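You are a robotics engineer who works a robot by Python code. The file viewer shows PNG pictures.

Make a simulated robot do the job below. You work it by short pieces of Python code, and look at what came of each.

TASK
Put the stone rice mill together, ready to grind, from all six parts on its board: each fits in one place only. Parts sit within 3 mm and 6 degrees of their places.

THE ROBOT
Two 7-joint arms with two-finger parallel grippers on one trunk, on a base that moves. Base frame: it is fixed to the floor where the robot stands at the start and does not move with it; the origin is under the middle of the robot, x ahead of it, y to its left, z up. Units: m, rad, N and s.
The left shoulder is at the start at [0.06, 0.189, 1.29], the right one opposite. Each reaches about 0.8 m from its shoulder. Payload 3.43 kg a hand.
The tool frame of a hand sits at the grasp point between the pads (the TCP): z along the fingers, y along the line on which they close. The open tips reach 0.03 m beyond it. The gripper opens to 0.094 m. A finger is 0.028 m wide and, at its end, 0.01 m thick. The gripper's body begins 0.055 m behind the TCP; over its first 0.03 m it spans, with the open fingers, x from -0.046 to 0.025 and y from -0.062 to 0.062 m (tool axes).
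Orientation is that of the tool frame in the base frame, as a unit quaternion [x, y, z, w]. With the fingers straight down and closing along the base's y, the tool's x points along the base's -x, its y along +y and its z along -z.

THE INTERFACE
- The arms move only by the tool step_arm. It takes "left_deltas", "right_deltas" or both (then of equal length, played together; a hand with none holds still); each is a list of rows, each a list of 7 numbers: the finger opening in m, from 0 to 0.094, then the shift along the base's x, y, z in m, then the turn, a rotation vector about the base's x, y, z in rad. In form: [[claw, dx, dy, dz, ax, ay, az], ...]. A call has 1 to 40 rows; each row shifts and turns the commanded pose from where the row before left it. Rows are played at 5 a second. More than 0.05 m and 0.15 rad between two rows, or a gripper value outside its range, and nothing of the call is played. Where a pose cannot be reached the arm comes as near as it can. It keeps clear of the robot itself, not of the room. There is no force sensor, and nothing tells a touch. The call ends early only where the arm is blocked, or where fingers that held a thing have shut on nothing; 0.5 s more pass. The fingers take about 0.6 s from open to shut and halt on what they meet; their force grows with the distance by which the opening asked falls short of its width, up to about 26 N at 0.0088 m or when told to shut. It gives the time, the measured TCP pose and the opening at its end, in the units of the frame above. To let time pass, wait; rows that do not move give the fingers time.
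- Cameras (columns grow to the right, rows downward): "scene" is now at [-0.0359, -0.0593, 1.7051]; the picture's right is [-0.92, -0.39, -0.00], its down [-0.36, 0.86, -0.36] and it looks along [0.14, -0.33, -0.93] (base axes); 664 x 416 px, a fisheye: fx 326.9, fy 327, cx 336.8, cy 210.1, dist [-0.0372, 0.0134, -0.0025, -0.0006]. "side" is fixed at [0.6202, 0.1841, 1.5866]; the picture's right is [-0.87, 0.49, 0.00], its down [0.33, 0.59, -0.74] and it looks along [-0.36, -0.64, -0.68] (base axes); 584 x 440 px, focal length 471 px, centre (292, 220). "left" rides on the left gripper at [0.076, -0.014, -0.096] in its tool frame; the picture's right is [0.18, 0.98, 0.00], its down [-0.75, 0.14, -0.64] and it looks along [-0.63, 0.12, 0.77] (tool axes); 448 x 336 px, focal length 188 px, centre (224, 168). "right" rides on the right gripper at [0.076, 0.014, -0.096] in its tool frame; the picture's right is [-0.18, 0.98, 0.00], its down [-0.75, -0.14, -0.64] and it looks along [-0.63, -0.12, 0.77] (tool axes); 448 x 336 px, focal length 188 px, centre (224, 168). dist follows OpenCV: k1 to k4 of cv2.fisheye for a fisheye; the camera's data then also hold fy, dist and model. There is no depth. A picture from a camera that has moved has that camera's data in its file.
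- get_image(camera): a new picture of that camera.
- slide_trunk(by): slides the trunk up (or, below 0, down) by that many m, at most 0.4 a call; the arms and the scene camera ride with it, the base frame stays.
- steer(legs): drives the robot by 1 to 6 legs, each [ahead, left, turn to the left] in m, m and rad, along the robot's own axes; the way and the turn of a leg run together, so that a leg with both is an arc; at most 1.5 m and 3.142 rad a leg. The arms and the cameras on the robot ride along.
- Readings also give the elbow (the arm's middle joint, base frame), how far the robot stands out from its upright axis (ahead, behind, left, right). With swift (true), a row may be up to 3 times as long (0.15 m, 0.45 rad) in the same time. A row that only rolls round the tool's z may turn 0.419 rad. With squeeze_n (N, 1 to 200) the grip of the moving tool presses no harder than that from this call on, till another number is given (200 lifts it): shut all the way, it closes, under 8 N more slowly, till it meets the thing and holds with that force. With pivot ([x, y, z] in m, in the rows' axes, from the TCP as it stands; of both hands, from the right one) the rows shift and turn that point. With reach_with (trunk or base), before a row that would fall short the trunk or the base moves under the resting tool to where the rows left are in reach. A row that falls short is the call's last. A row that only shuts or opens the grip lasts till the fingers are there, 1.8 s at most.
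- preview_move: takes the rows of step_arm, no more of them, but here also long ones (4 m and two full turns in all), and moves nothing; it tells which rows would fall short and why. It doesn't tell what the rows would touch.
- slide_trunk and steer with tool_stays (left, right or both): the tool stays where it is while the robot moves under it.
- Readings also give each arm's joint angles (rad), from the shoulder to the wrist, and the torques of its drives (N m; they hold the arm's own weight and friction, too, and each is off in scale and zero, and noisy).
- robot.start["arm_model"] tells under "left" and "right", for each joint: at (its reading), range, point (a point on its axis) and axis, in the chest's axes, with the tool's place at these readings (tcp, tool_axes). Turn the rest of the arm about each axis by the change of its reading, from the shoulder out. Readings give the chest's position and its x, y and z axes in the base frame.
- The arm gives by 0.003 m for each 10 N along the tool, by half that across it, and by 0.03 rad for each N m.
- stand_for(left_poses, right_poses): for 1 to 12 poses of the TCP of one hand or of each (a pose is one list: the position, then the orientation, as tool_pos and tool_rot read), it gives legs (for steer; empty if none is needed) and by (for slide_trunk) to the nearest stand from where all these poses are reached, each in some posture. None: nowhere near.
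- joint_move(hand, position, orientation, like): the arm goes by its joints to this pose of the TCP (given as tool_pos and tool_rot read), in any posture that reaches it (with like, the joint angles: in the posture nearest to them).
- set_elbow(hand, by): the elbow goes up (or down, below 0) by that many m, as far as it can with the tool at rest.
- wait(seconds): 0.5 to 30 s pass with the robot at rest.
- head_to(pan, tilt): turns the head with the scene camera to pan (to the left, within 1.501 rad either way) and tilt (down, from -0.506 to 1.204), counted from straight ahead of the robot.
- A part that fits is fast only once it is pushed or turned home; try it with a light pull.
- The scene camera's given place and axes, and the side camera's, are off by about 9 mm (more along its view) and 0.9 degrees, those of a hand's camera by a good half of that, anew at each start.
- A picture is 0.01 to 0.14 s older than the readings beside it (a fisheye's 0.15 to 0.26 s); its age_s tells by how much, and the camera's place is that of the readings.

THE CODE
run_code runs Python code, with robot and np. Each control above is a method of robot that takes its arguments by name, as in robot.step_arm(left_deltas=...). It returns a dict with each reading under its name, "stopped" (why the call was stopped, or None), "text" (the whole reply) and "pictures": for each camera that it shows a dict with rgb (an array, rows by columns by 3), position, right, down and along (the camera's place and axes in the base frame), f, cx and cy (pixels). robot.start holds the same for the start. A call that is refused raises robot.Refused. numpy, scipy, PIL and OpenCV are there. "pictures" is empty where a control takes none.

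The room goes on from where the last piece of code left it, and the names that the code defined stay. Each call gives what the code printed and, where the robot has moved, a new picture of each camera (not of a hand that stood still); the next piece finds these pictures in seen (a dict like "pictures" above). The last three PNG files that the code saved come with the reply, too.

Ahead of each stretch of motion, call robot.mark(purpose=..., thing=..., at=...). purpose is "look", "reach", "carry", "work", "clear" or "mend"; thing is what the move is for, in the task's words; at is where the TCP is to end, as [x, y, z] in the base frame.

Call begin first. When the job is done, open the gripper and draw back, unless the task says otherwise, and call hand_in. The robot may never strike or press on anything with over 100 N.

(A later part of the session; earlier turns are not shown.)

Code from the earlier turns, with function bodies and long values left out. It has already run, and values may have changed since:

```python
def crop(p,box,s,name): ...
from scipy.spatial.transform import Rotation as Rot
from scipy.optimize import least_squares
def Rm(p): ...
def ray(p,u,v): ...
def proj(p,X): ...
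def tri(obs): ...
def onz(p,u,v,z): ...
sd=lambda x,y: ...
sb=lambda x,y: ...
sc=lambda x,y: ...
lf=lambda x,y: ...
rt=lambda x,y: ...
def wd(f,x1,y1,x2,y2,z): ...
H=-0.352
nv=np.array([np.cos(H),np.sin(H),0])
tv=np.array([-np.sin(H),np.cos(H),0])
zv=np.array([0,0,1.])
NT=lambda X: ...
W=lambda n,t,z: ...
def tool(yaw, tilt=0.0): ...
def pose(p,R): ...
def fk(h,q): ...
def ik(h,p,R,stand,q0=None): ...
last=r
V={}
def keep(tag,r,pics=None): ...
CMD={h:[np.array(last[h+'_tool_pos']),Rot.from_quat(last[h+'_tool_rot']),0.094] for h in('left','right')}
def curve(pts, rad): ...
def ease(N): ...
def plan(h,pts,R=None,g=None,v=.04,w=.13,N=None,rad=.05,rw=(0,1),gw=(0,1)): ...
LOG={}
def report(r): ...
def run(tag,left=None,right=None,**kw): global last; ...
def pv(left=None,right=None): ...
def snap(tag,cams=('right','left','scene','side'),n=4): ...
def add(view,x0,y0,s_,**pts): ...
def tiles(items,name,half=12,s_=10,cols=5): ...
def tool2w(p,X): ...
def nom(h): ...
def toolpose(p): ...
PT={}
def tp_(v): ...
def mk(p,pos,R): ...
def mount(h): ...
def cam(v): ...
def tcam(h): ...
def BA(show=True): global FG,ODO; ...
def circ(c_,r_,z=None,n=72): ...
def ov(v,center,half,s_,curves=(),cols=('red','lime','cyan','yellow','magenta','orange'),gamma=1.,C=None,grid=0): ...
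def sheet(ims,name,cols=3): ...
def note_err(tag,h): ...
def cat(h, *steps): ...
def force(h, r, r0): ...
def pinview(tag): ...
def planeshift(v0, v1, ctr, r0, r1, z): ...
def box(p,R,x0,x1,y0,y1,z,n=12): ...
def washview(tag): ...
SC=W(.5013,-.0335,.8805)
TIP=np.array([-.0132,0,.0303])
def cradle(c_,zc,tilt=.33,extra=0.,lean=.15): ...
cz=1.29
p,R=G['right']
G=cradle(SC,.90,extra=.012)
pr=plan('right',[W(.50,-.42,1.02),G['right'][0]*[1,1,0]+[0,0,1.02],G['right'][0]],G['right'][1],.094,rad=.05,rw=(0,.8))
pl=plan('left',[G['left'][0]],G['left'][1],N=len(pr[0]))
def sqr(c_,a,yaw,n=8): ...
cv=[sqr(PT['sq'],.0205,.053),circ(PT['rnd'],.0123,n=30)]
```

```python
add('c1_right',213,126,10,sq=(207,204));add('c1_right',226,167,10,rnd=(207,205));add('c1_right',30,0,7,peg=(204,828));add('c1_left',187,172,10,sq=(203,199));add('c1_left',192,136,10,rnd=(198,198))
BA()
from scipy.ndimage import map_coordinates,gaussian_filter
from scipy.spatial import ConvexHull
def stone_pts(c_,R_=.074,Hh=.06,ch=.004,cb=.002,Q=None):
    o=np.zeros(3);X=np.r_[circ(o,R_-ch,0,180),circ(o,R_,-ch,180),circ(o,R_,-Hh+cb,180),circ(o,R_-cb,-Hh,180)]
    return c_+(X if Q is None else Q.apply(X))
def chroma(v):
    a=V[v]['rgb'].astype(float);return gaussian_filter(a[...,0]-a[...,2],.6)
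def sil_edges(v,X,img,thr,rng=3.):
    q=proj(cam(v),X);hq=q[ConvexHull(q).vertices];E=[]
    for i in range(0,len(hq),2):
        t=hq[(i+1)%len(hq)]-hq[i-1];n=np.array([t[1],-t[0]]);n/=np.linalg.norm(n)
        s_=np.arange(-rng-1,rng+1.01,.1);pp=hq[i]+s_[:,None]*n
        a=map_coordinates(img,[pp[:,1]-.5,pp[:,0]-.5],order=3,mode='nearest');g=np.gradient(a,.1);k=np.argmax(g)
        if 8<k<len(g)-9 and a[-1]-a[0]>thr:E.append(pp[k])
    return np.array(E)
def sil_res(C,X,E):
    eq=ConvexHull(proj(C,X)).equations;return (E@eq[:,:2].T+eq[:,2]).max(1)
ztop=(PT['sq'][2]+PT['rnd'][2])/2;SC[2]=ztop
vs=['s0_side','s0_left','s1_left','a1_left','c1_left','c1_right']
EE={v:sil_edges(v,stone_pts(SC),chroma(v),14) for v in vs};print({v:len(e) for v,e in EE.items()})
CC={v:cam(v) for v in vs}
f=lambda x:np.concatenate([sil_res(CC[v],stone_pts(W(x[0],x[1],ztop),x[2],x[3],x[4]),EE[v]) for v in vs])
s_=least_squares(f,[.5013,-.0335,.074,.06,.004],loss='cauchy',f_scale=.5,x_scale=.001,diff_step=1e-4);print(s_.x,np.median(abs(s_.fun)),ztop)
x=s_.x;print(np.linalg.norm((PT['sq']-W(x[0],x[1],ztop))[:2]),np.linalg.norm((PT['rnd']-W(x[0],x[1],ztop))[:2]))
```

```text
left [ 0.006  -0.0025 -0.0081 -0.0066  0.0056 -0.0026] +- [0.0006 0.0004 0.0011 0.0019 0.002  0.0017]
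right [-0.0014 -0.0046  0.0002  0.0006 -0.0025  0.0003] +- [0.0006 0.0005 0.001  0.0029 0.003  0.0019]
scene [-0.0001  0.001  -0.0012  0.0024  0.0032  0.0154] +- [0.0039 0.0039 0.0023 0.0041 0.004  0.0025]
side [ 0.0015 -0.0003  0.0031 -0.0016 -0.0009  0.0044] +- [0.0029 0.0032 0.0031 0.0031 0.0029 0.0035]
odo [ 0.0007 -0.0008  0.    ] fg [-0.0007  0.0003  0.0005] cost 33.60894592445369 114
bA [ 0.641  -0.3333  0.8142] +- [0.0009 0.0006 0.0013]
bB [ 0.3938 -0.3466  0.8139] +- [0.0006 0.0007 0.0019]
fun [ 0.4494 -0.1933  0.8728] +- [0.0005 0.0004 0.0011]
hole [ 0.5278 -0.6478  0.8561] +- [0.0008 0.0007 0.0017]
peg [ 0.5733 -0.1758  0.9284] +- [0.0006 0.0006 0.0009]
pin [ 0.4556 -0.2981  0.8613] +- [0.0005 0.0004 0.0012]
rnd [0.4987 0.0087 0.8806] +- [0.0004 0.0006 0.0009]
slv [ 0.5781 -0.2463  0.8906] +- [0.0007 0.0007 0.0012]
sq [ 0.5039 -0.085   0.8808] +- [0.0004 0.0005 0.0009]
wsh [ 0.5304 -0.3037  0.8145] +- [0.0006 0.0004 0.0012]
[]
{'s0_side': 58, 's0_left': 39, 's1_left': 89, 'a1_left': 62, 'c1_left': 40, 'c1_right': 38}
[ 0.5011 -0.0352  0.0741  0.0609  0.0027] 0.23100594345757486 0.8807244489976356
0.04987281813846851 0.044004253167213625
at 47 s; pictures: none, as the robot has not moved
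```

```python
SC=W(.5011,-.0351,.8807)
note_err('c1','right');note_err('c1','left')
OFF={'left':W(.0008,.0012,-.0005),'right':W(.0002,.0006,-.0008)}
def both(ptsf,**kw):
    N=max(len(plan(h,ptsf(h),**kw)[0]) for h in('left','right'));kw['N']=N
    return plan('left',ptsf('left'),**kw),plan('right',ptsf('right'),**kw)
def seq(*steps):
    sv={h:list(CMD[h]) for h in CMD};L=[];Rr=[]
    for f_,kw in steps:
        a,b=both(f_,**kw);L+=a[0];Rr+=b[0];CMD['left']=a[1];CMD['right']=b[1]
    o=((L,CMD['left']),(Rr,CMD['right']));CMD.update(sv);return o
r=run('c2',*seq((lambda h:[cradle(SC,.845,extra=.010)[h][0]-OFF[h],cradle(SC,.845,extra=.003)[h][0]-OFF[h]],dict(v=.02)),(lambda h:[cradle(SC,.845,extra=-.0035)[h][0]-OFF[h]],dict(v=.0025))))
snap('c2')
for h in('left','right'):note_err('c2',h);print(force(h,r,LOG['c1']))
cv=[circ(SC,.074,.877,n=120),circ(SC,.074,.821,n=120)]
sheet([ov('c2_left',SC-[0,0,.04],120,2.5,cv,gamma=.7),ov('c2_right',SC-[0,0,.04],120,2.5,cv,gamma=.7)],'b.png',2)
```

```text
right pose-cmd (mm, mrad) [ 0.4  0.6 -1.7 -0.1  3.7 -1. ]
left pose-cmd (mm, mrad) [ 0.9  1.7 -0.5  3.7  2.8  3.2]
t 49.1 stopped None chest [ 0.0448 -0.3367  1.2919]
left ntz [0.4971 0.0458 0.87  ] err mm [0.4 6.1 0.4] rot err [ 0.0208 -0.0074 -0.006 ] gap 0.0938 
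   q [0.609, 1.192, 0.496, 1.026, 0.651, 0.583, -2.793] tau [-10.57, -16.95, -5.74, 1.48, 1.95, 4.16, 0.32]
right ntz [ 0.4971 -0.115   0.8679] err mm [-0.1 -3.4 -2. ] rot err [-0.0097  0.006   0.0012] gap 0.094 
   q [-0.756, 1.463, 0.202, 0.841, 0.428, 0.337, -1.22] tau [-4.72, -20.7, -12.22, -7.73, 1.1, -1.32, 0.11]
left pose-cmd (mm, mrad) [ 0.9  6.4  0.7 20.  -7.  -5.1]
[-6.1 24.8  2.6]
right pose-cmd (mm, mrad) [-0.1 -3.7 -1.4 -9.4  6.2  0.5]
[ -1.4 -16.5   3.8]
at 49 s; pictures: scene, right, left, side, b.png
```

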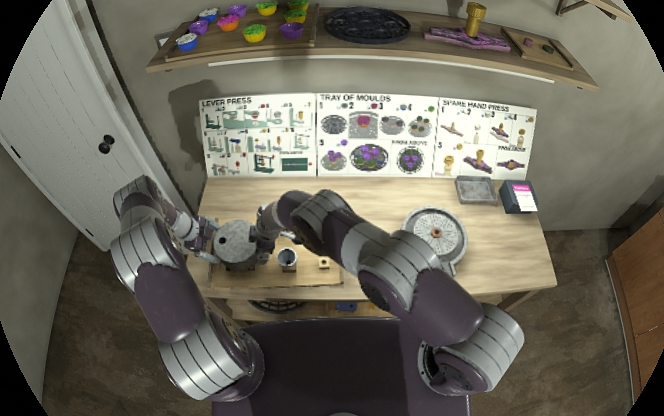

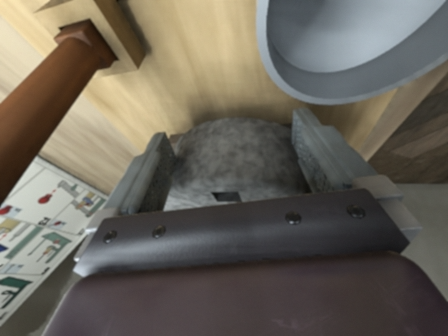

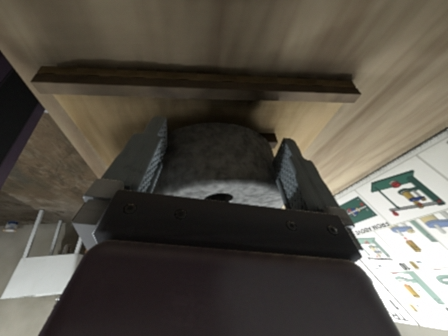

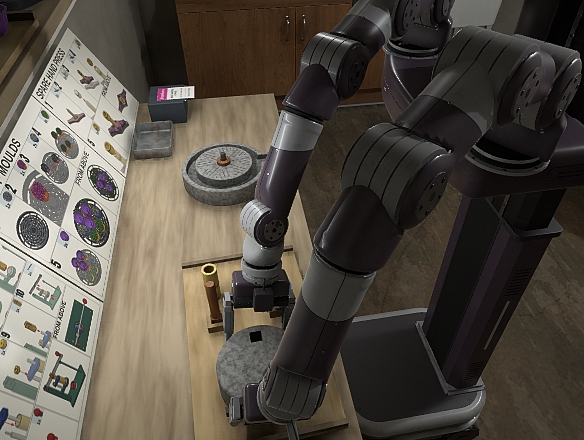

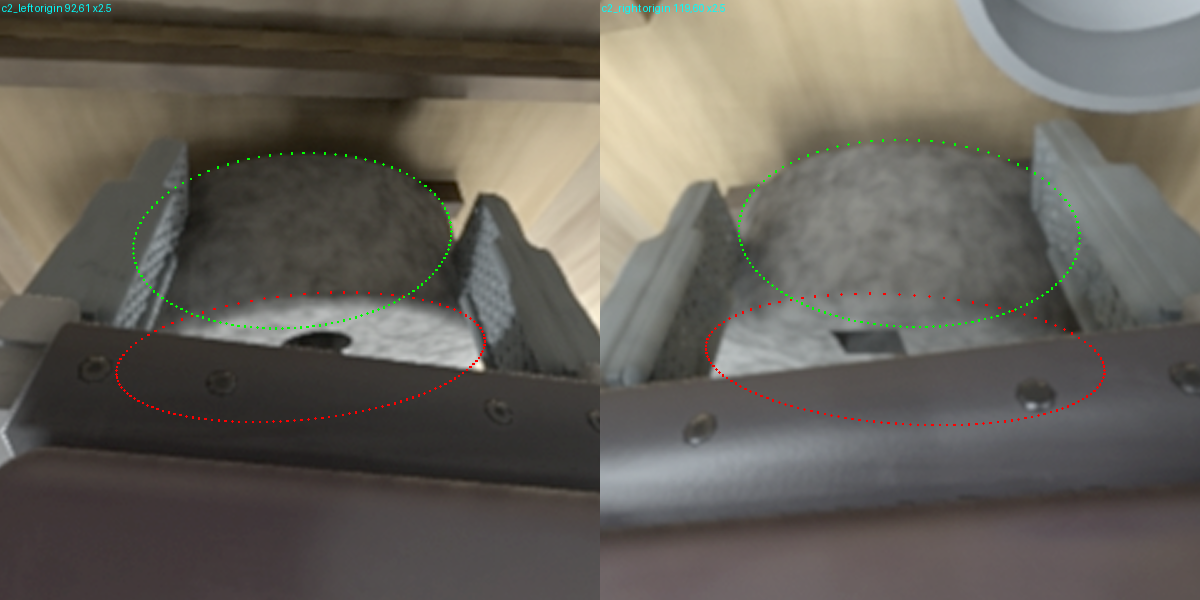

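```python
SG={'left':1,'right':-1}
robot.mark(purpose='carry',thing='upper stone',at=list(map(float,cradle(PT['hole'],.882)['right'][0])))
r=run('c3',*seq((lambda h:[CMD[h][0]-SG[h]*.004*tv+W(0,.0005,0)],dict(v=.002)),(lambda h:[CMD[h][0]+[0,0,.02]],dict(v=.006))))
snap('c3')
for h in('left','right'):note_err('c3',h);print(force(h,r,LOG['c1']))
def stone_in(tag,h,ref='c2'):
    a0,R0=tp_(ref+'_'+h);a,R=tp_(tag+'_'+h);return a+(R*R0.inv()).apply(SC-a0),R*R0.inv()
def stview(tag,name='b.png'):
    ims=[]
    for h in('left','right'):
        c_,Q=stone_in(tag,h);print(h,'stone if rigid',NT(c_))
        o=np.zeros(3);cv=[c_+Q.apply(circ(o,.074,-.004,120)),c_+Q.apply(circ(o,.074,-.06,120))]
        ims.append(ov(tag+'_'+h,(224,150),100,3,cv,gamma=.7))
    sheet(ims,name,2)
stview('c3')
```

```text
t 51.3 stopped None chest [ 0.0476 -0.3346  1.2915]
left ntz [0.4985 0.0427 0.8863] err mm [ 1.8  6.5 -3.3] rot err [ 0.0353 -0.0037 -0.0152] gap 0.0938 
   q [0.6, 1.112, 0.525, 1.089, 0.648, 0.56, -2.794] tau [-14.72, -22.88, -10.79, -0.3, 3.55, 5.88, 0.69]
right ntz [ 0.4946 -0.1172  0.881 ] err mm [ -2.6 -10.   -8.9] rot err [-0.035   0.0169 -0.0153] gap 0.094 
   q [-0.764, 1.408, 0.202, 0.902, 0.36, 0.34, -1.136] tau [-12.01, -29.44, -19.03, -12.63, 1.79, -1.85, -0.31]
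left pose-cmd (mm, mrad) [  1.5   6.8  -3.7  35.2  -2.8 -15.5]
[-14.3  34.7 -10.5]
right pose-cmd (mm, mrad) [ -2.3 -10.2  -8.2 -34.1  16.3 -16. ]
[  4.8 -25.2 -11.2]
left stone if rigid [ 0.501  -0.0384  0.8951]
right stone if rigid [ 0.5003 -0.0369  0.8918]
at 51 s; pictures: scene, right, left, side, b.png
```

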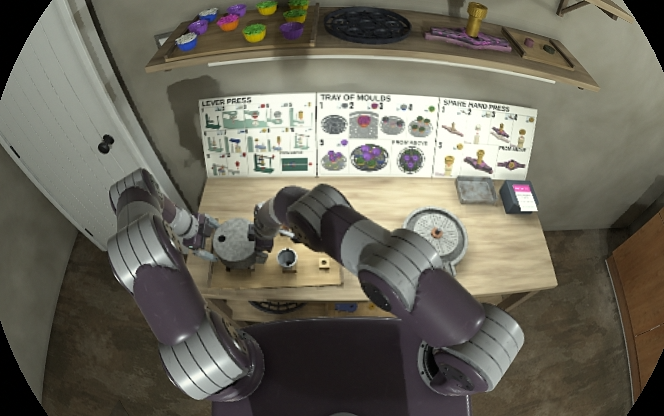

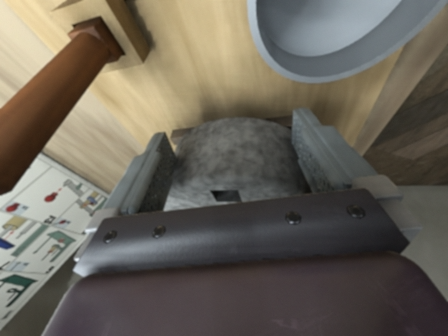

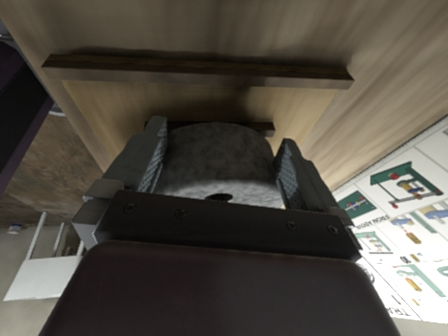

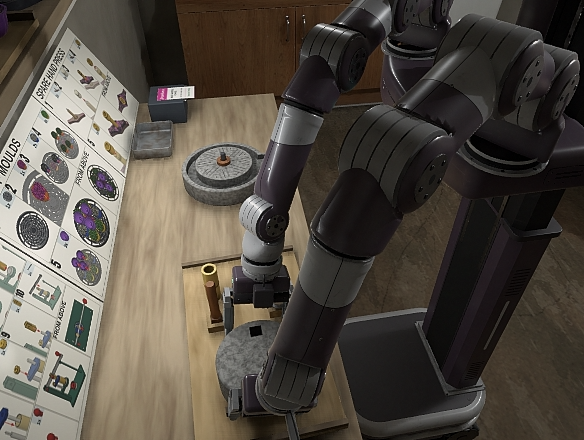

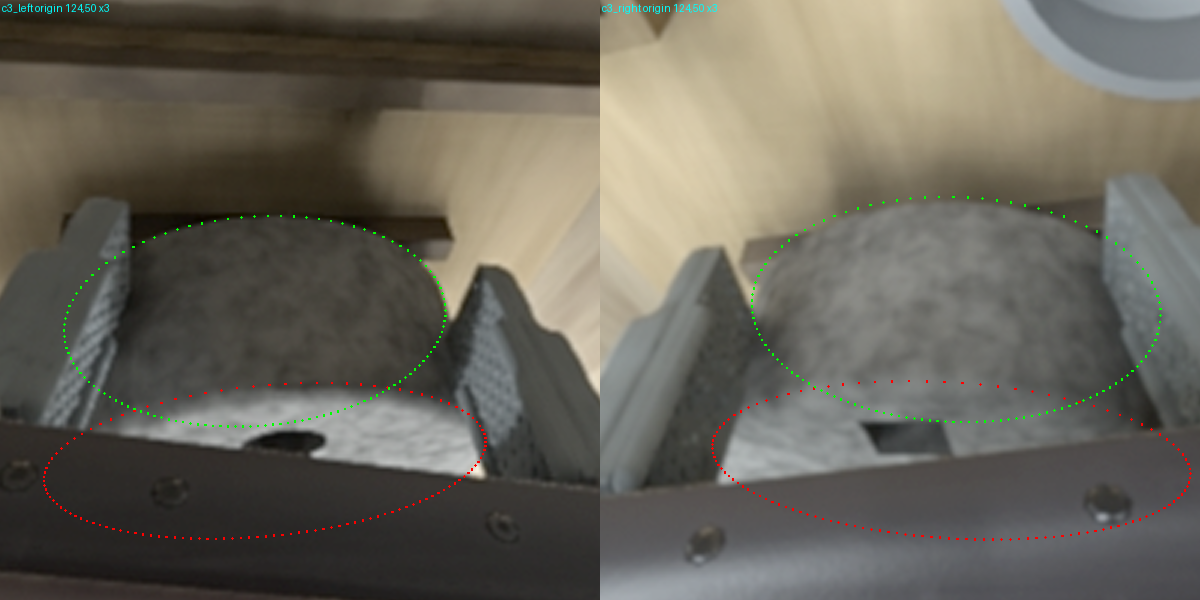

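```python
cur=(stone_in('c3','left')[0]+stone_in('c3','right')[0])/2
goal=PT['hole']*[1,1,0]+[0,0,.955];D=goal-cur;print(NT(D))
def wp(h):
    b=CMD[h][0]-SG[h]*.0015*tv
    return [b+[0,0,.02],b+[0,0,.122],b+D*[1,1,0]+[0,0,.115],b+D]
cl,cr=both(wp,v=.024,rad=.05);print(len(cl[0]));pv(cl,cr)
```

```text
[ 0.0271 -0.6102  0.0615]
34
every row is in reach
at 51 s; pictures: scene, side
```

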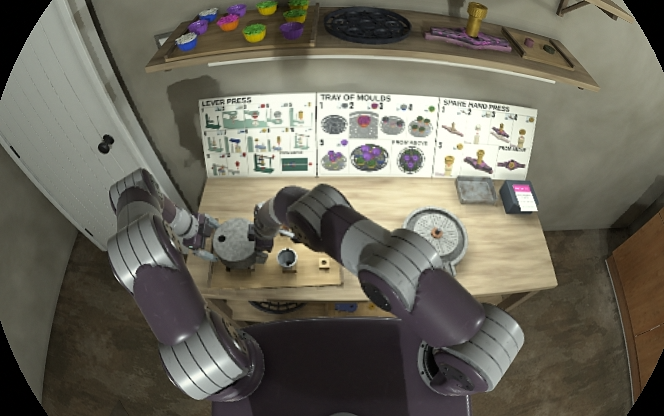

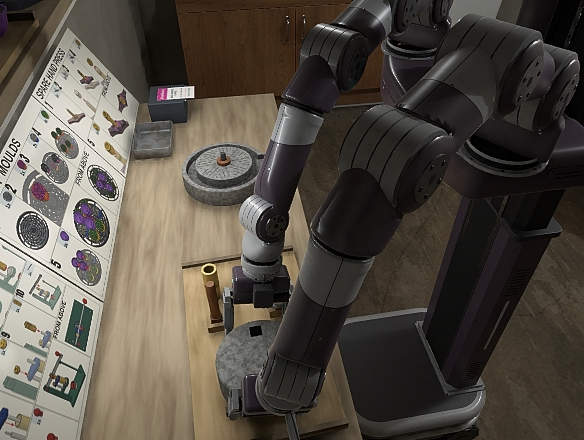

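```python
r=run('c4',cl,cr);snap('c4')
for h in('left','right'):note_err('c4',h);print(force(h,r,LOG['c1']))
stview('c4')
```

```text
t 58.6 stopped None chest [ 0.0488 -0.3429  1.2958]
left ntz [ 0.5238 -0.5685  0.9412] err mm [ 0.   7.  -9.9] rot err [0.0441 0.0116 0.0212] gap 0.0939 
   q [-0.744, 1.388, 0.044, 0.956, 0.257, 0.464, -1.049] tau [-22.26, -42.14, -32.28, -12.97, 3.41, -3.23, -0.5]
right ntz [ 0.5263 -0.7272  0.9466] err mm [  1.9 -11.3  -4.8] rot err [-0.0348  0.0007  0.0136] gap 0.0939 
   q [0.583, 0.918, 0.735, 0.873, 0.503, 0.724, -2.59] tau [-12.74, -16.43, -7.61, -2.04, 4.29, 5.34, 0.62]
left pose-cmd (mm, mrad) [  0.2   7.6 -10.5  44.2  12.3  20.8]
[  7.5  34.7 -24.1]
right pose-cmd (mm, mrad) [  2.  -11.7  -5.4 -35.2   0.9  13.9]
[ -9.2 -36.6 -12.4]
left stone if rigid [ 0.5299 -0.6491  0.949 ]
right stone if rigid [ 0.5291 -0.6469  0.9561]
at 59 s; pictures: scene, right, left, side, b.png
```

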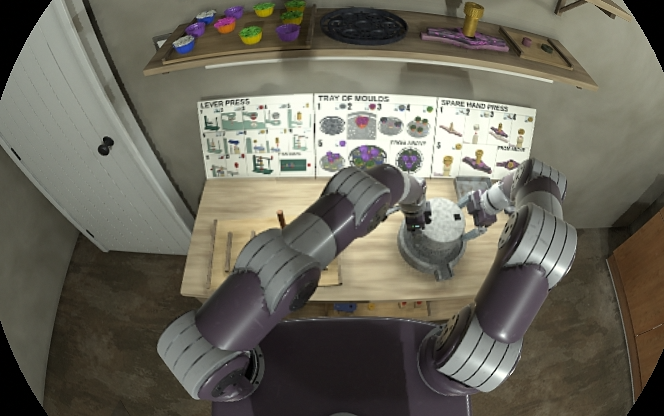

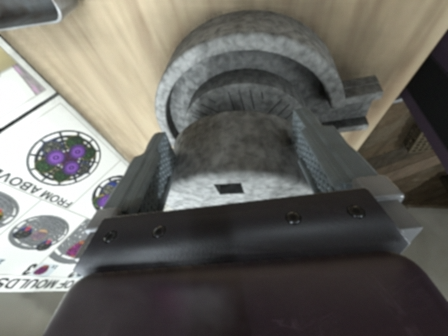

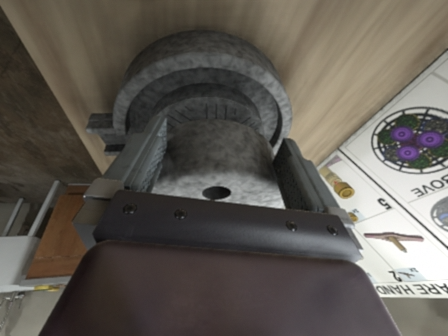

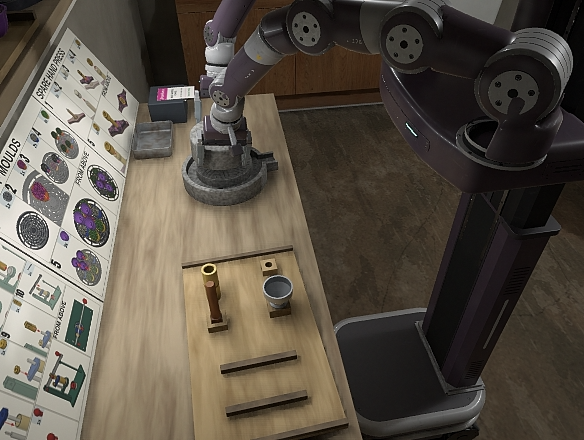

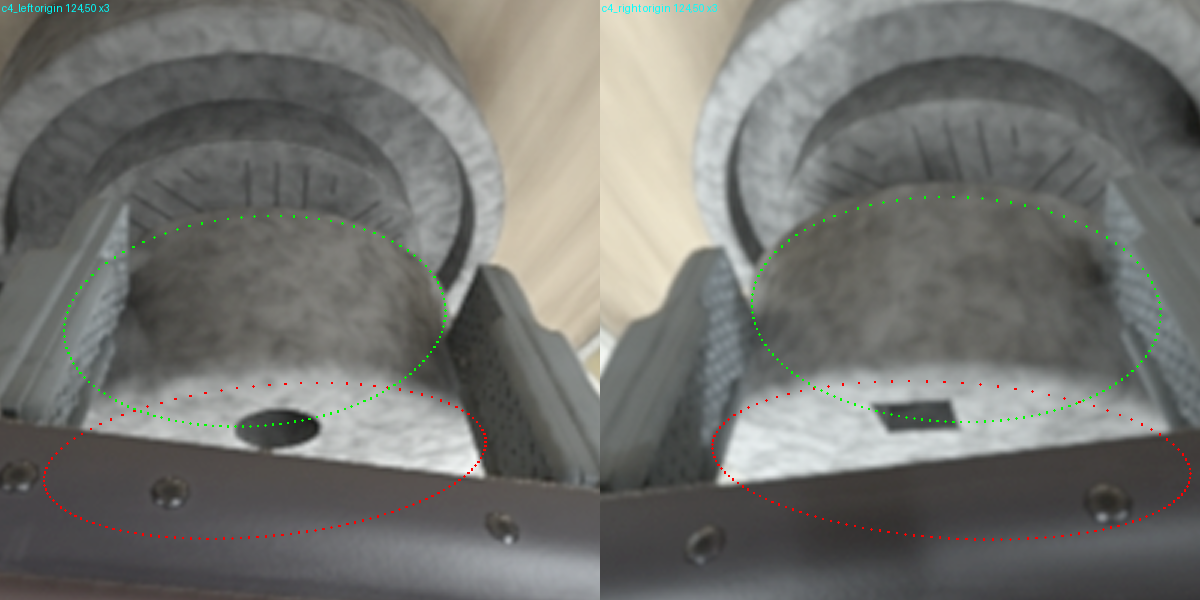

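```python
def hpimg(v,s0=.8,s1=4):
    a=np.log(V[v]['rgb'].astype(float).mean(2)+5);return gaussian_filter(a,s0)-gaussian_filter(a,s1)
smp=lambda I,q:map_coordinates(I,[q[:,1]-.5,q[:,0]-.5],order=1,mode='nearest')
REF={}
for h in('left','right'):
    ph,zz=np.meshgrid(np.linspace(-.52,.52,70),np.linspace(-.008,-.052,40));ph,zz=ph.ravel(),zz.ravel()
    X=.074*(np.cos(ph)[:,None]*tv*SG[h]+np.sin(ph)[:,None]*nv)+zz[:,None]*zv
    REF[h]=(X,smp(hpimg('c1_'+h,.6,3),proj(cam('c1_'+h),SC+X)))
SQ0,RN0=PT['sq']-SC,PT['rnd']-SC
def numjac(f,d=.1): return lambda x:np.array([(f(x+e)-f(x-e))/(2*d) for e in np.eye(len(x))*d]).T
def stone_fit(tag,c0,pts,x0=None):
    C={h:cam(tag+'_'+h) for h in('left','right')};I={h:hpimg(tag+'_'+h) for h in C}
    def f(x,wt=1):
        c_=c0+W(*x[:3])*1e-3;Q=Rot.from_rotvec(W(*x[3:])*1e-2);res=[]
        for h in C:
            X,a=REF[h];b=smp(I[h],proj(C[h],c_+Q.apply(X)));res.append(wt*((b-b.mean())/b.std()-(a-a.mean())/a.std())*.3)
        for h,X,uv in pts:res.append((proj(C[h],c_+Q.apply(X))[0]-uv)/.4)
        res.append(x*[.1,.1,.05,.1,.3,.1]);return np.concatenate(res)
    x=np.full(6,.01) if x0 is None else np.array(x0,float)
    if pts:
        g=lambda x:f(x,0);x=least_squares(g,x,jac=numjac(g)).x
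    s_=least_squares(f,x,jac=numjac(f));x=s_.x
    c_=c0+W(*x[:3])*1e-3;Q=Rot.from_rotvec(W(*x[3:])*1e-2)
    print(tag,'top',NT(c_),'bottom',NT(c_+Q.apply([0,0,-.061])),'rot',x[3:]*1e-2,'ncc',[round(1-np.mean(s_.fun[i*2800:(i+1)*2800]**2)/.18,2) for i in(0,1)],np.round(s_.fun[5600:-6]*.4,1))
    return c_,Q
stone_fit('c2',SC,[]);stone_fit('c3',cur,[],[0,0,0,2,0,-1])
c4,Q4=stone_fit('c4',W(.5295,-.648,.947),[('left',RN0,(124+278/3,50+429/3)),('right',SQ0,(124+317/3,50+416.5/3))])
def stov(tag,c_,Q):
    o=np.zeros(3);cv=[c_+Q.apply(circ(o,.074,-.003,120)),c_+Q.apply(circ(o,.073,-.0605,120)),np.r_[c_+Q.apply(sqr(SQ0,.0205,.053)),c_+Q.apply(circ(RN0,.0123,n=30))],circ(PT['hole'],.074,n=120),circ(PT['hole'],.112,.843,n=160)]
    sheet([ov(tag+'_left',(215,125),100,3,cv,gamma=.7),ov(tag+'_right',(240,115),100,3,cv,gamma=.7),ov(tag+'_scene',c_-[0,0,.05],50,6,cv),ov(tag+'_side',c_-[0,0,.05],50,6,cv,gamma=.7)],'a.png',2)
stov('c4',c4,Q4)
```

```text
c2 top [ 0.5007 -0.0345  0.8808] bottom [ 0.5009 -0.0344  0.8198] rot [ 0.0017 -0.0022  0.0055] ncc [np.float64(0.95), np.float64(0.91)] []
c3 top [ 0.5002 -0.0381  0.8944] bottom [ 0.4999 -0.0365  0.8334] rot [ 0.0265  0.0061 -0.0132] ncc [np.float64(0.94), np.float64(0.89)] []
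c4 top [ 0.5272 -0.6462  0.9481] bottom [ 0.5303 -0.6488  0.8872] rot [-0.0438 -0.05    0.019 ] ncc [np.float64(0.91), np.float64(0.9)] [0.2 0.1 0.1 0.2]
at 59 s; pictures: a.png
```

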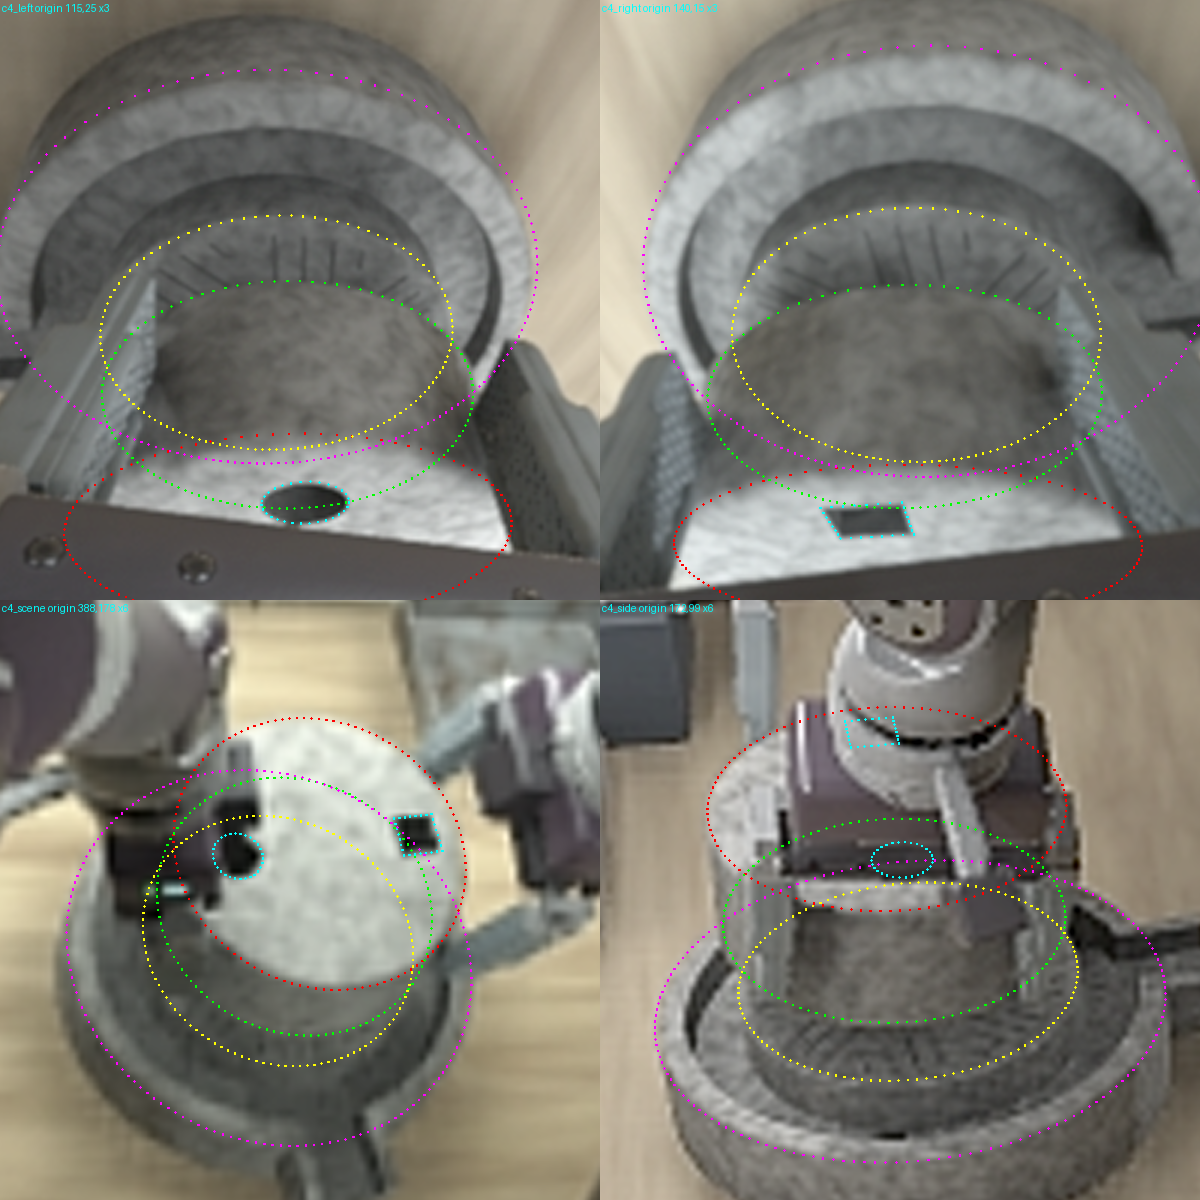

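```python
snap('c4b',('left','right'))
c4,Q4=stone_fit('c4b',c4,[],np.r_[0,0,0,NT(Q4.as_rotvec())*100])
def rigid(piv,rv,dp,N,sq=0.):
    Q=Rot.from_rotvec(rv)
    return [plan(h,[piv+dp+Q.apply(CMD[h][0]-piv)-SG[h]*sq*tv],Q*CMD[h][1],N=N) for h in('left','right')]
bot=c4+Q4.apply([0,0,-.061]);ax=Q4.apply(zv);rv=np.cross(ax,zv);dp=(PT['hole']-bot)*[1,1,0]
print(NT(rv),NT(dp));lv=rigid(bot,rv,dp,4,.001);pv(*lv)
```

```text
c4b top [ 0.5273 -0.6462  0.9481] bottom [ 0.5303 -0.6489  0.8872] rot [-0.0443 -0.0497  0.0187] ncc [np.float64(0.91), np.float64(0.9)] []
[ 0.0438  0.0501 -0.    ] [-0.0026  0.0011 -0.    ]
every row is in reach
at 59 s; pictures: scene, side
```

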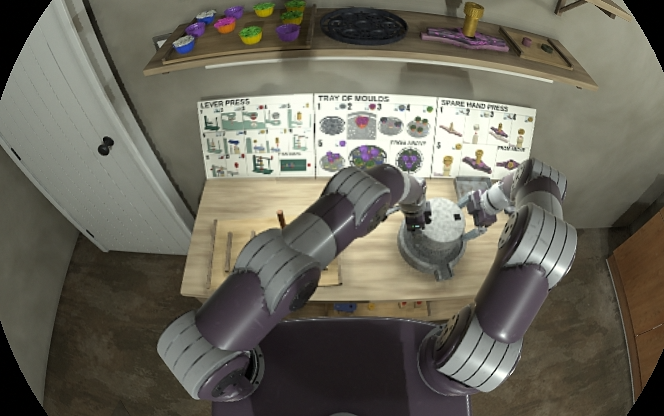

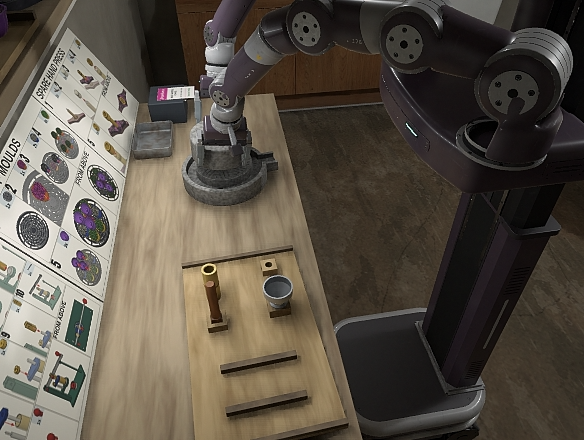

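```python
def stone_step(tag,mv,cpred,Qpred):
    r=run(tag,*mv);snap(tag)
    for h in('left','right'):note_err(tag,h);print(force(h,r,LOG['c4']))
    c_,Q=stone_fit(tag,cpred,[],np.r_[0.01,0.01,0.01,NT(Qpred.as_rotvec())*100]);stov(tag,c_,Q);return c_,Q
c5,Q5=stone_step('c5',lv,bot+dp+[0,0,.061],Rot.from_rotvec(rv)*Q4)
```

```text
t 59.7 stopped None chest [ 0.0489 -0.343   1.2957]
left ntz [ 0.5273 -0.5694  0.9435] err mm [  2.7   8.9 -11. ] rot err [0.0491 0.011  0.0187] gap 0.0939 
   q [-0.745, 1.454, -0.01, 0.86, 0.197, 0.616, -0.981] tau [-24.8, -42.56, -33.34, -13.75, 4.99, -3.91, -0.61]
right ntz [ 0.5261 -0.7288  0.9444] err mm [  1.2 -12.2  -4.3] rot err [-0.0394  0.0001  0.0152] gap 0.0939 
   q [0.586, 0.99, 0.672, 0.827, 0.463, 0.817, -2.532] tau [-13.42, -16.56, -7.11, -1.63, 5.27, 5.67, 0.67]
left pose-cmd (mm, mrad) [  2.4   9.3 -11.4  48.3  10.9  18.5]
[ 3.  11.8  2.6]
right pose-cmd (mm, mrad) [  2.1 -12.7  -4.  -39.4  -0.2  15.1]
[-3.8 -5.2  0.4]
c5 top [ 0.5294 -0.6469  0.9481] bottom [ 0.5294 -0.6482  0.8871] rot [-0.0224 -0.0005  0.0022] ncc [np.float64(0.93), np.float64(0.91)] []
at 60 s; pictures: scene, left, side, a.png
```

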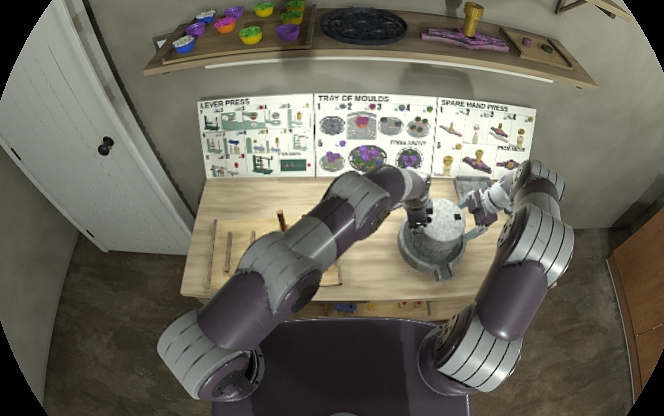

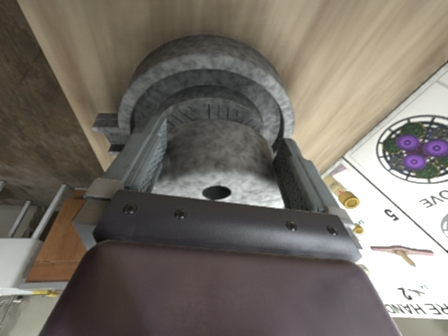

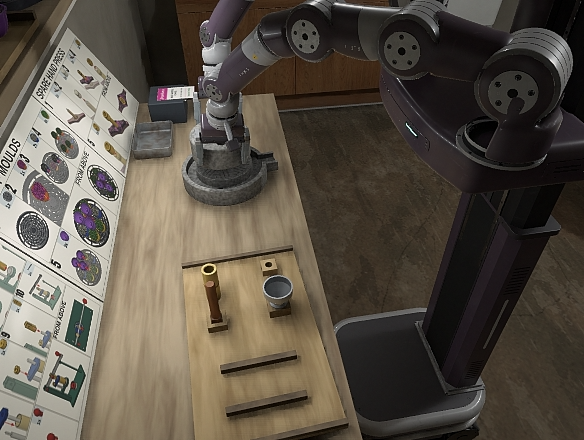

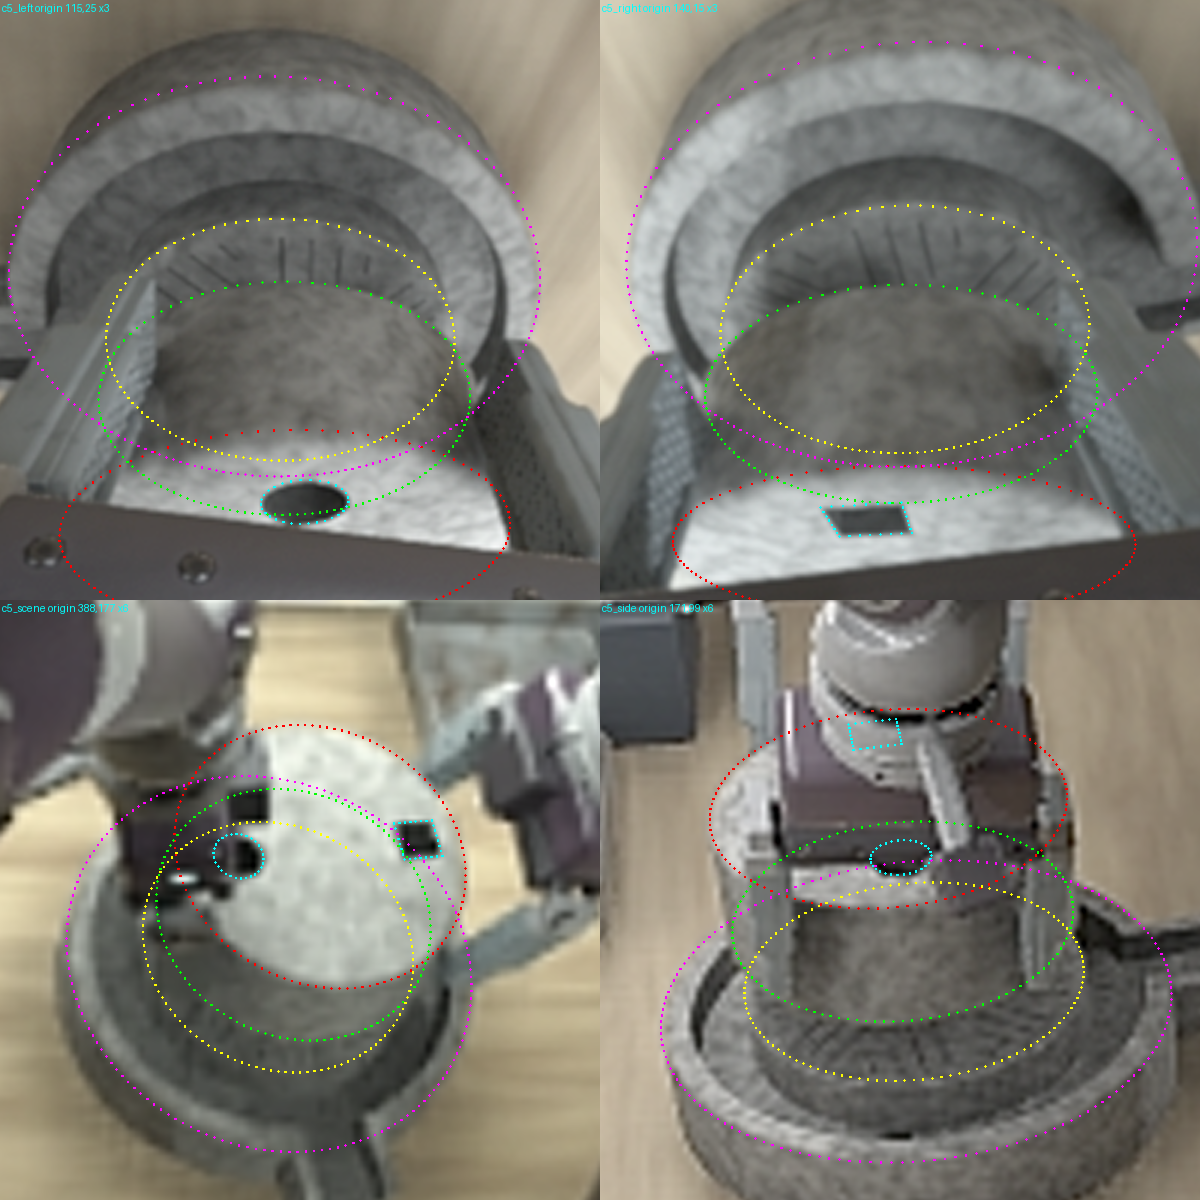

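```python
def lower_fit(tag,ref='a3_right'):
    g=np.mgrid[-.045:.045:.0007,.035:.073:.0007].reshape(2,-1).T;g=g[(np.hypot(*g.T)<.071)&(np.hypot(g[:,0],g[:,1]+.032)>.079)]
    D_={}
    for h in('left','right'):
        X=PT['hole']+g[:,:1]*nv+SG[h]*g[:,1:]*tv;a=smp(hpimg(ref,.8,3),proj(cam(ref),X));D_[h]=(X,(a-a.mean())/a.std(),cam(tag+'_'+h),hpimg(tag+'_'+h,.6,3))
    out={}
    for h in D_:
        X,a,C,I=D_[h]
        def f(x):
            b=smp(I,proj(C,X+W(x[0],x[1],0)*1e-3));return (b-b.mean())/b.std()-a
        s_=least_squares(f,[.01,.01],jac=numjac(f));out[h]=s_.x;print(tag,ref,h,s_.x,'ncc',1-np.mean(s_.fun**2)/2)
    return out
for t_ in('c4','c5'):
    for ref in('a3_right','b6_right'):lower_fit(t_,ref)
```

```text
c4 a3_right left [-1.6611 -2.3139] ncc 0.8332093465901194
c4 a3_right right [-0.0896  0.5885] ncc 0.7912538371100842
c4 b6_right left [-1.8938 -2.0903] ncc 0.4132218383381324
c4 b6_right right [-0.5417  0.7456] ncc 0.690602602794594
c5 a3_right left [-0.1116 -1.3967] ncc 0.7839570241006671
c5 a3_right right [-0.6915  0.917 ] ncc 0.7488050130560724
c5 b6_right left [-0.4073 -1.1911] ncc 0.36309887354100634
c5 b6_right right [-1.1541  1.0538] ncc 0.6658534110124461
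at 60 s; pictures: none, as the robot has not moved
```

```python
bot=c5+Q5.apply([0,0,-.061]);rv=W(.025,0,0);dp=W(-.0022,.0002,-.0015)
c6,Q6=stone_step('c6',rigid(bot,rv,dp,3),bot+dp+[0,0,.061],Rot.from_rotvec(rv)*Q5);o=lower_fit('c6')
bot=c6+Q6.apply([0,0,-.061]);e=NT(PT['hole']-bot)[:2]*1e3+(o['left']+o['right'])/2;print('to go',e)
```

```text
t 60.7 stopped None chest [ 0.049  -0.3429  1.2957]
left ntz [ 0.5247 -0.5713  0.9447] err mm [  2.4   8.5 -10.1] rot err [0.0507 0.0164 0.0171] gap 0.0939 
   q [-0.756, 1.471, -0.024, 0.834, 0.159, 0.654, -0.939] tau [-23.13, -43.28, -31.94, -13.23, 4.8, -4.14, -0.53]
right ntz [ 0.5251 -0.731   0.9422] err mm [  2.4 -13.1  -3.2] rot err [-0.0374  0.0035  0.0151] gap 0.0939 
   q [0.599, 1.016, 0.66, 0.81, 0.475, 0.845, -2.546] tau [-12.34, -16.78, -6.88, -1.56, 4.99, 5.49, 0.53]
left pose-cmd (mm, mrad) [  2.6   9.1 -10.6  49.2  15.3  17.3]
[ 1.3 10.6  3.9]
right pose-cmd (mm, mrad) [  1.9 -12.6  -3.9 -37.7   3.2  14.3]
[-2.7 -3.3  0.6]
c6 top [ 0.5271 -0.6484  0.9473] bottom [ 0.527  -0.6482  0.8863] rot [0.0022 0.0028 0.0002] ncc [np.float64(0.93), np.float64(0.9)] []
c6 a3_right left [-0.3253 -1.7757] ncc 0.768443826917093
c6 a3_right right [-1.026   1.7045] ncc 0.6456517277642482
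to go [0.119  0.4043]
at 61 s; pictures: scene, right, side, a.png
```

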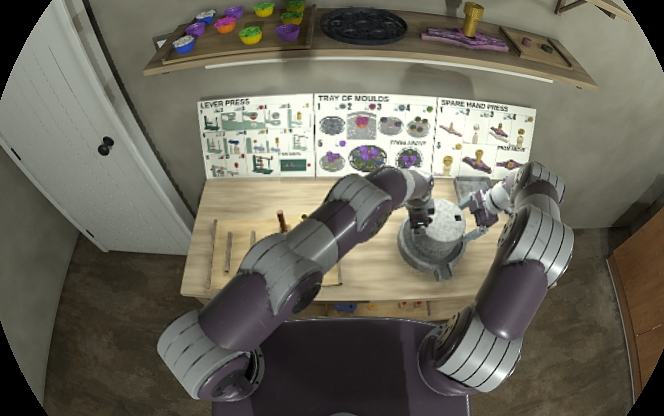

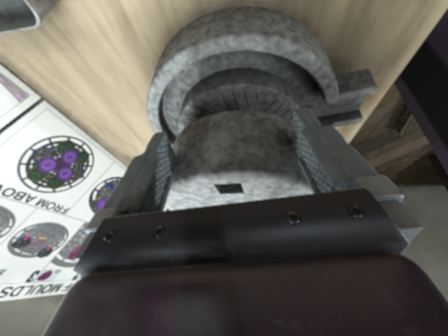

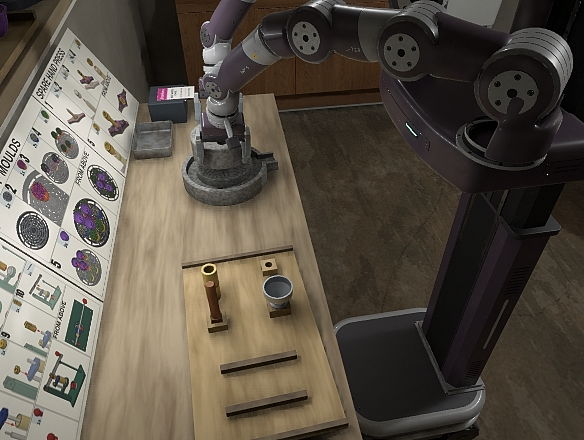

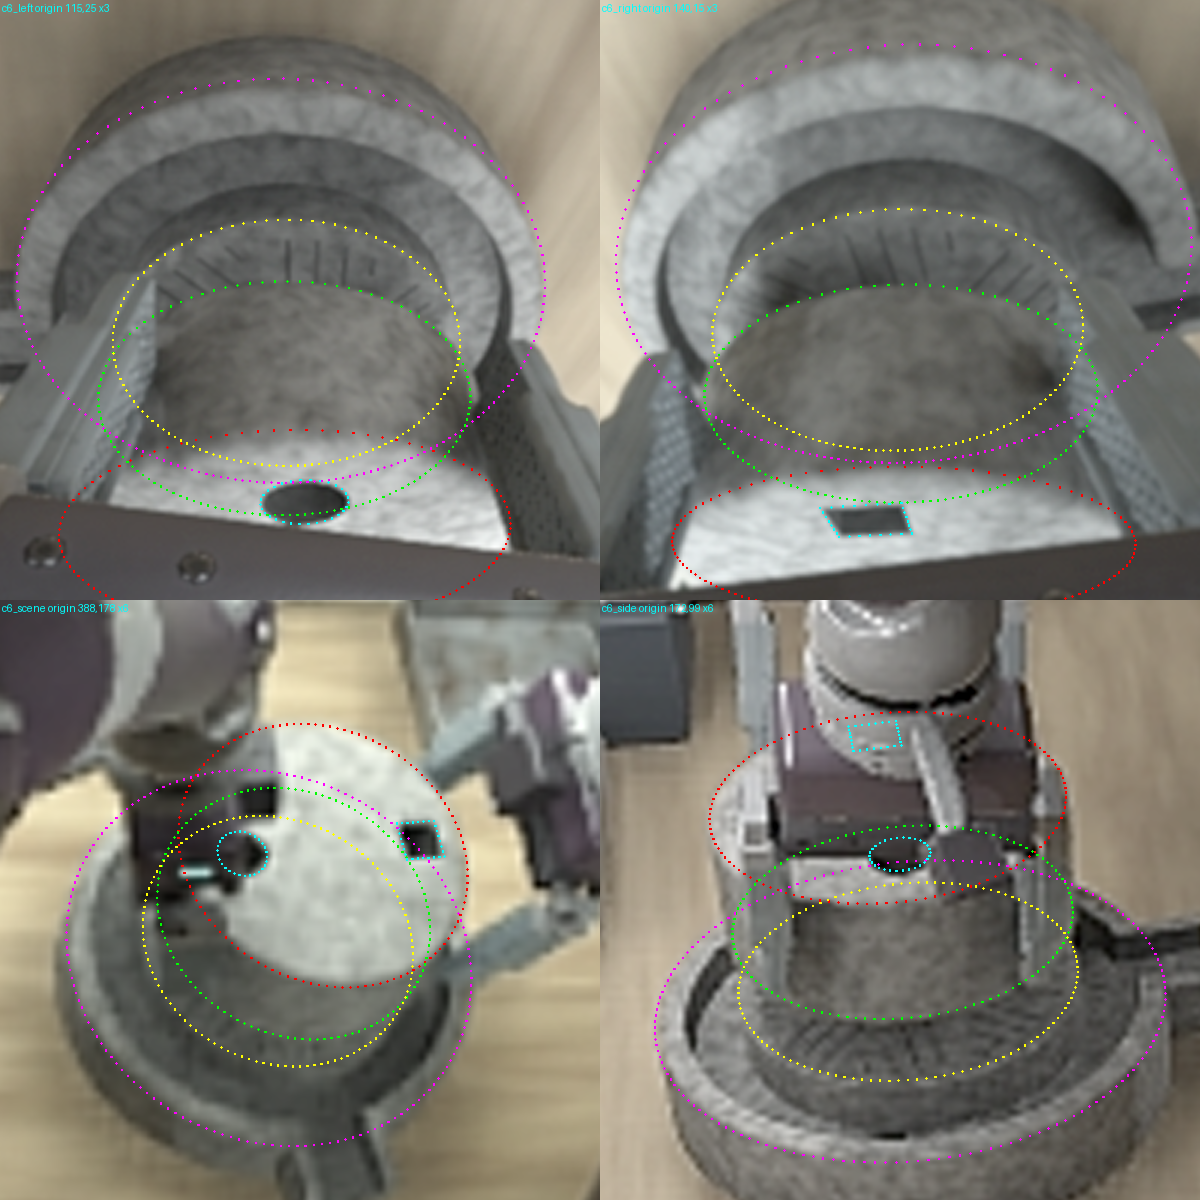

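```python
dp=W(.0002,.0003,-.015)
c7,Q7=stone_step('c7',rigid(bot,np.zeros(3),dp,5),bot+dp+[0,0,.061],Q6)
for h in SG:print(h,force(h,last,LOG['c6']))
```

```text
t 62.0 stopped None chest [ 0.0489 -0.343   1.2957]
left ntz [ 0.5241 -0.5711  0.9307] err mm [ 1.6  8.4 -9.1] rot err [0.0479 0.0156 0.0154] gap 0.0939 
   q [-0.754, 1.517, -0.028, 0.794, 0.161, 0.653, -0.942] tau [-22.1, -42.77, -31.69, -12.74, 4.58, -4.07, -0.5]
right ntz [ 0.5242 -0.7288  0.9254] err mm [  1.2 -11.2  -5. ] rot err [-0.0366  0.001   0.0129] gap 0.0939 
   q [0.6, 1.066, 0.649, 0.778, 0.48, 0.836, -2.555] tau [-12.85, -17.35, -6.5, -1.1, 4.81, 5.55, 0.52]
left pose-cmd (mm, mrad) [ 1.6  8.3 -9.6 47.3 15.  15.4]
[0.4 9.  4.6]
right pose-cmd (mm, mrad) [  1.6 -11.9  -4.9 -36.3   1.5  12.7]
[-1.7 -2.9  0.4]
c7 top [ 0.5266 -0.6489  0.933 ] bottom [ 0.5264 -0.6479  0.872 ] rot [0.0165 0.003  0.0056] ncc [np.float64(0.91), np.float64(0.9)] []
left [-0.8 -1.6  0.6]
right [ 1.   0.3 -0.2]
at 62 s; pictures: scene, right, left, side, a.png
```

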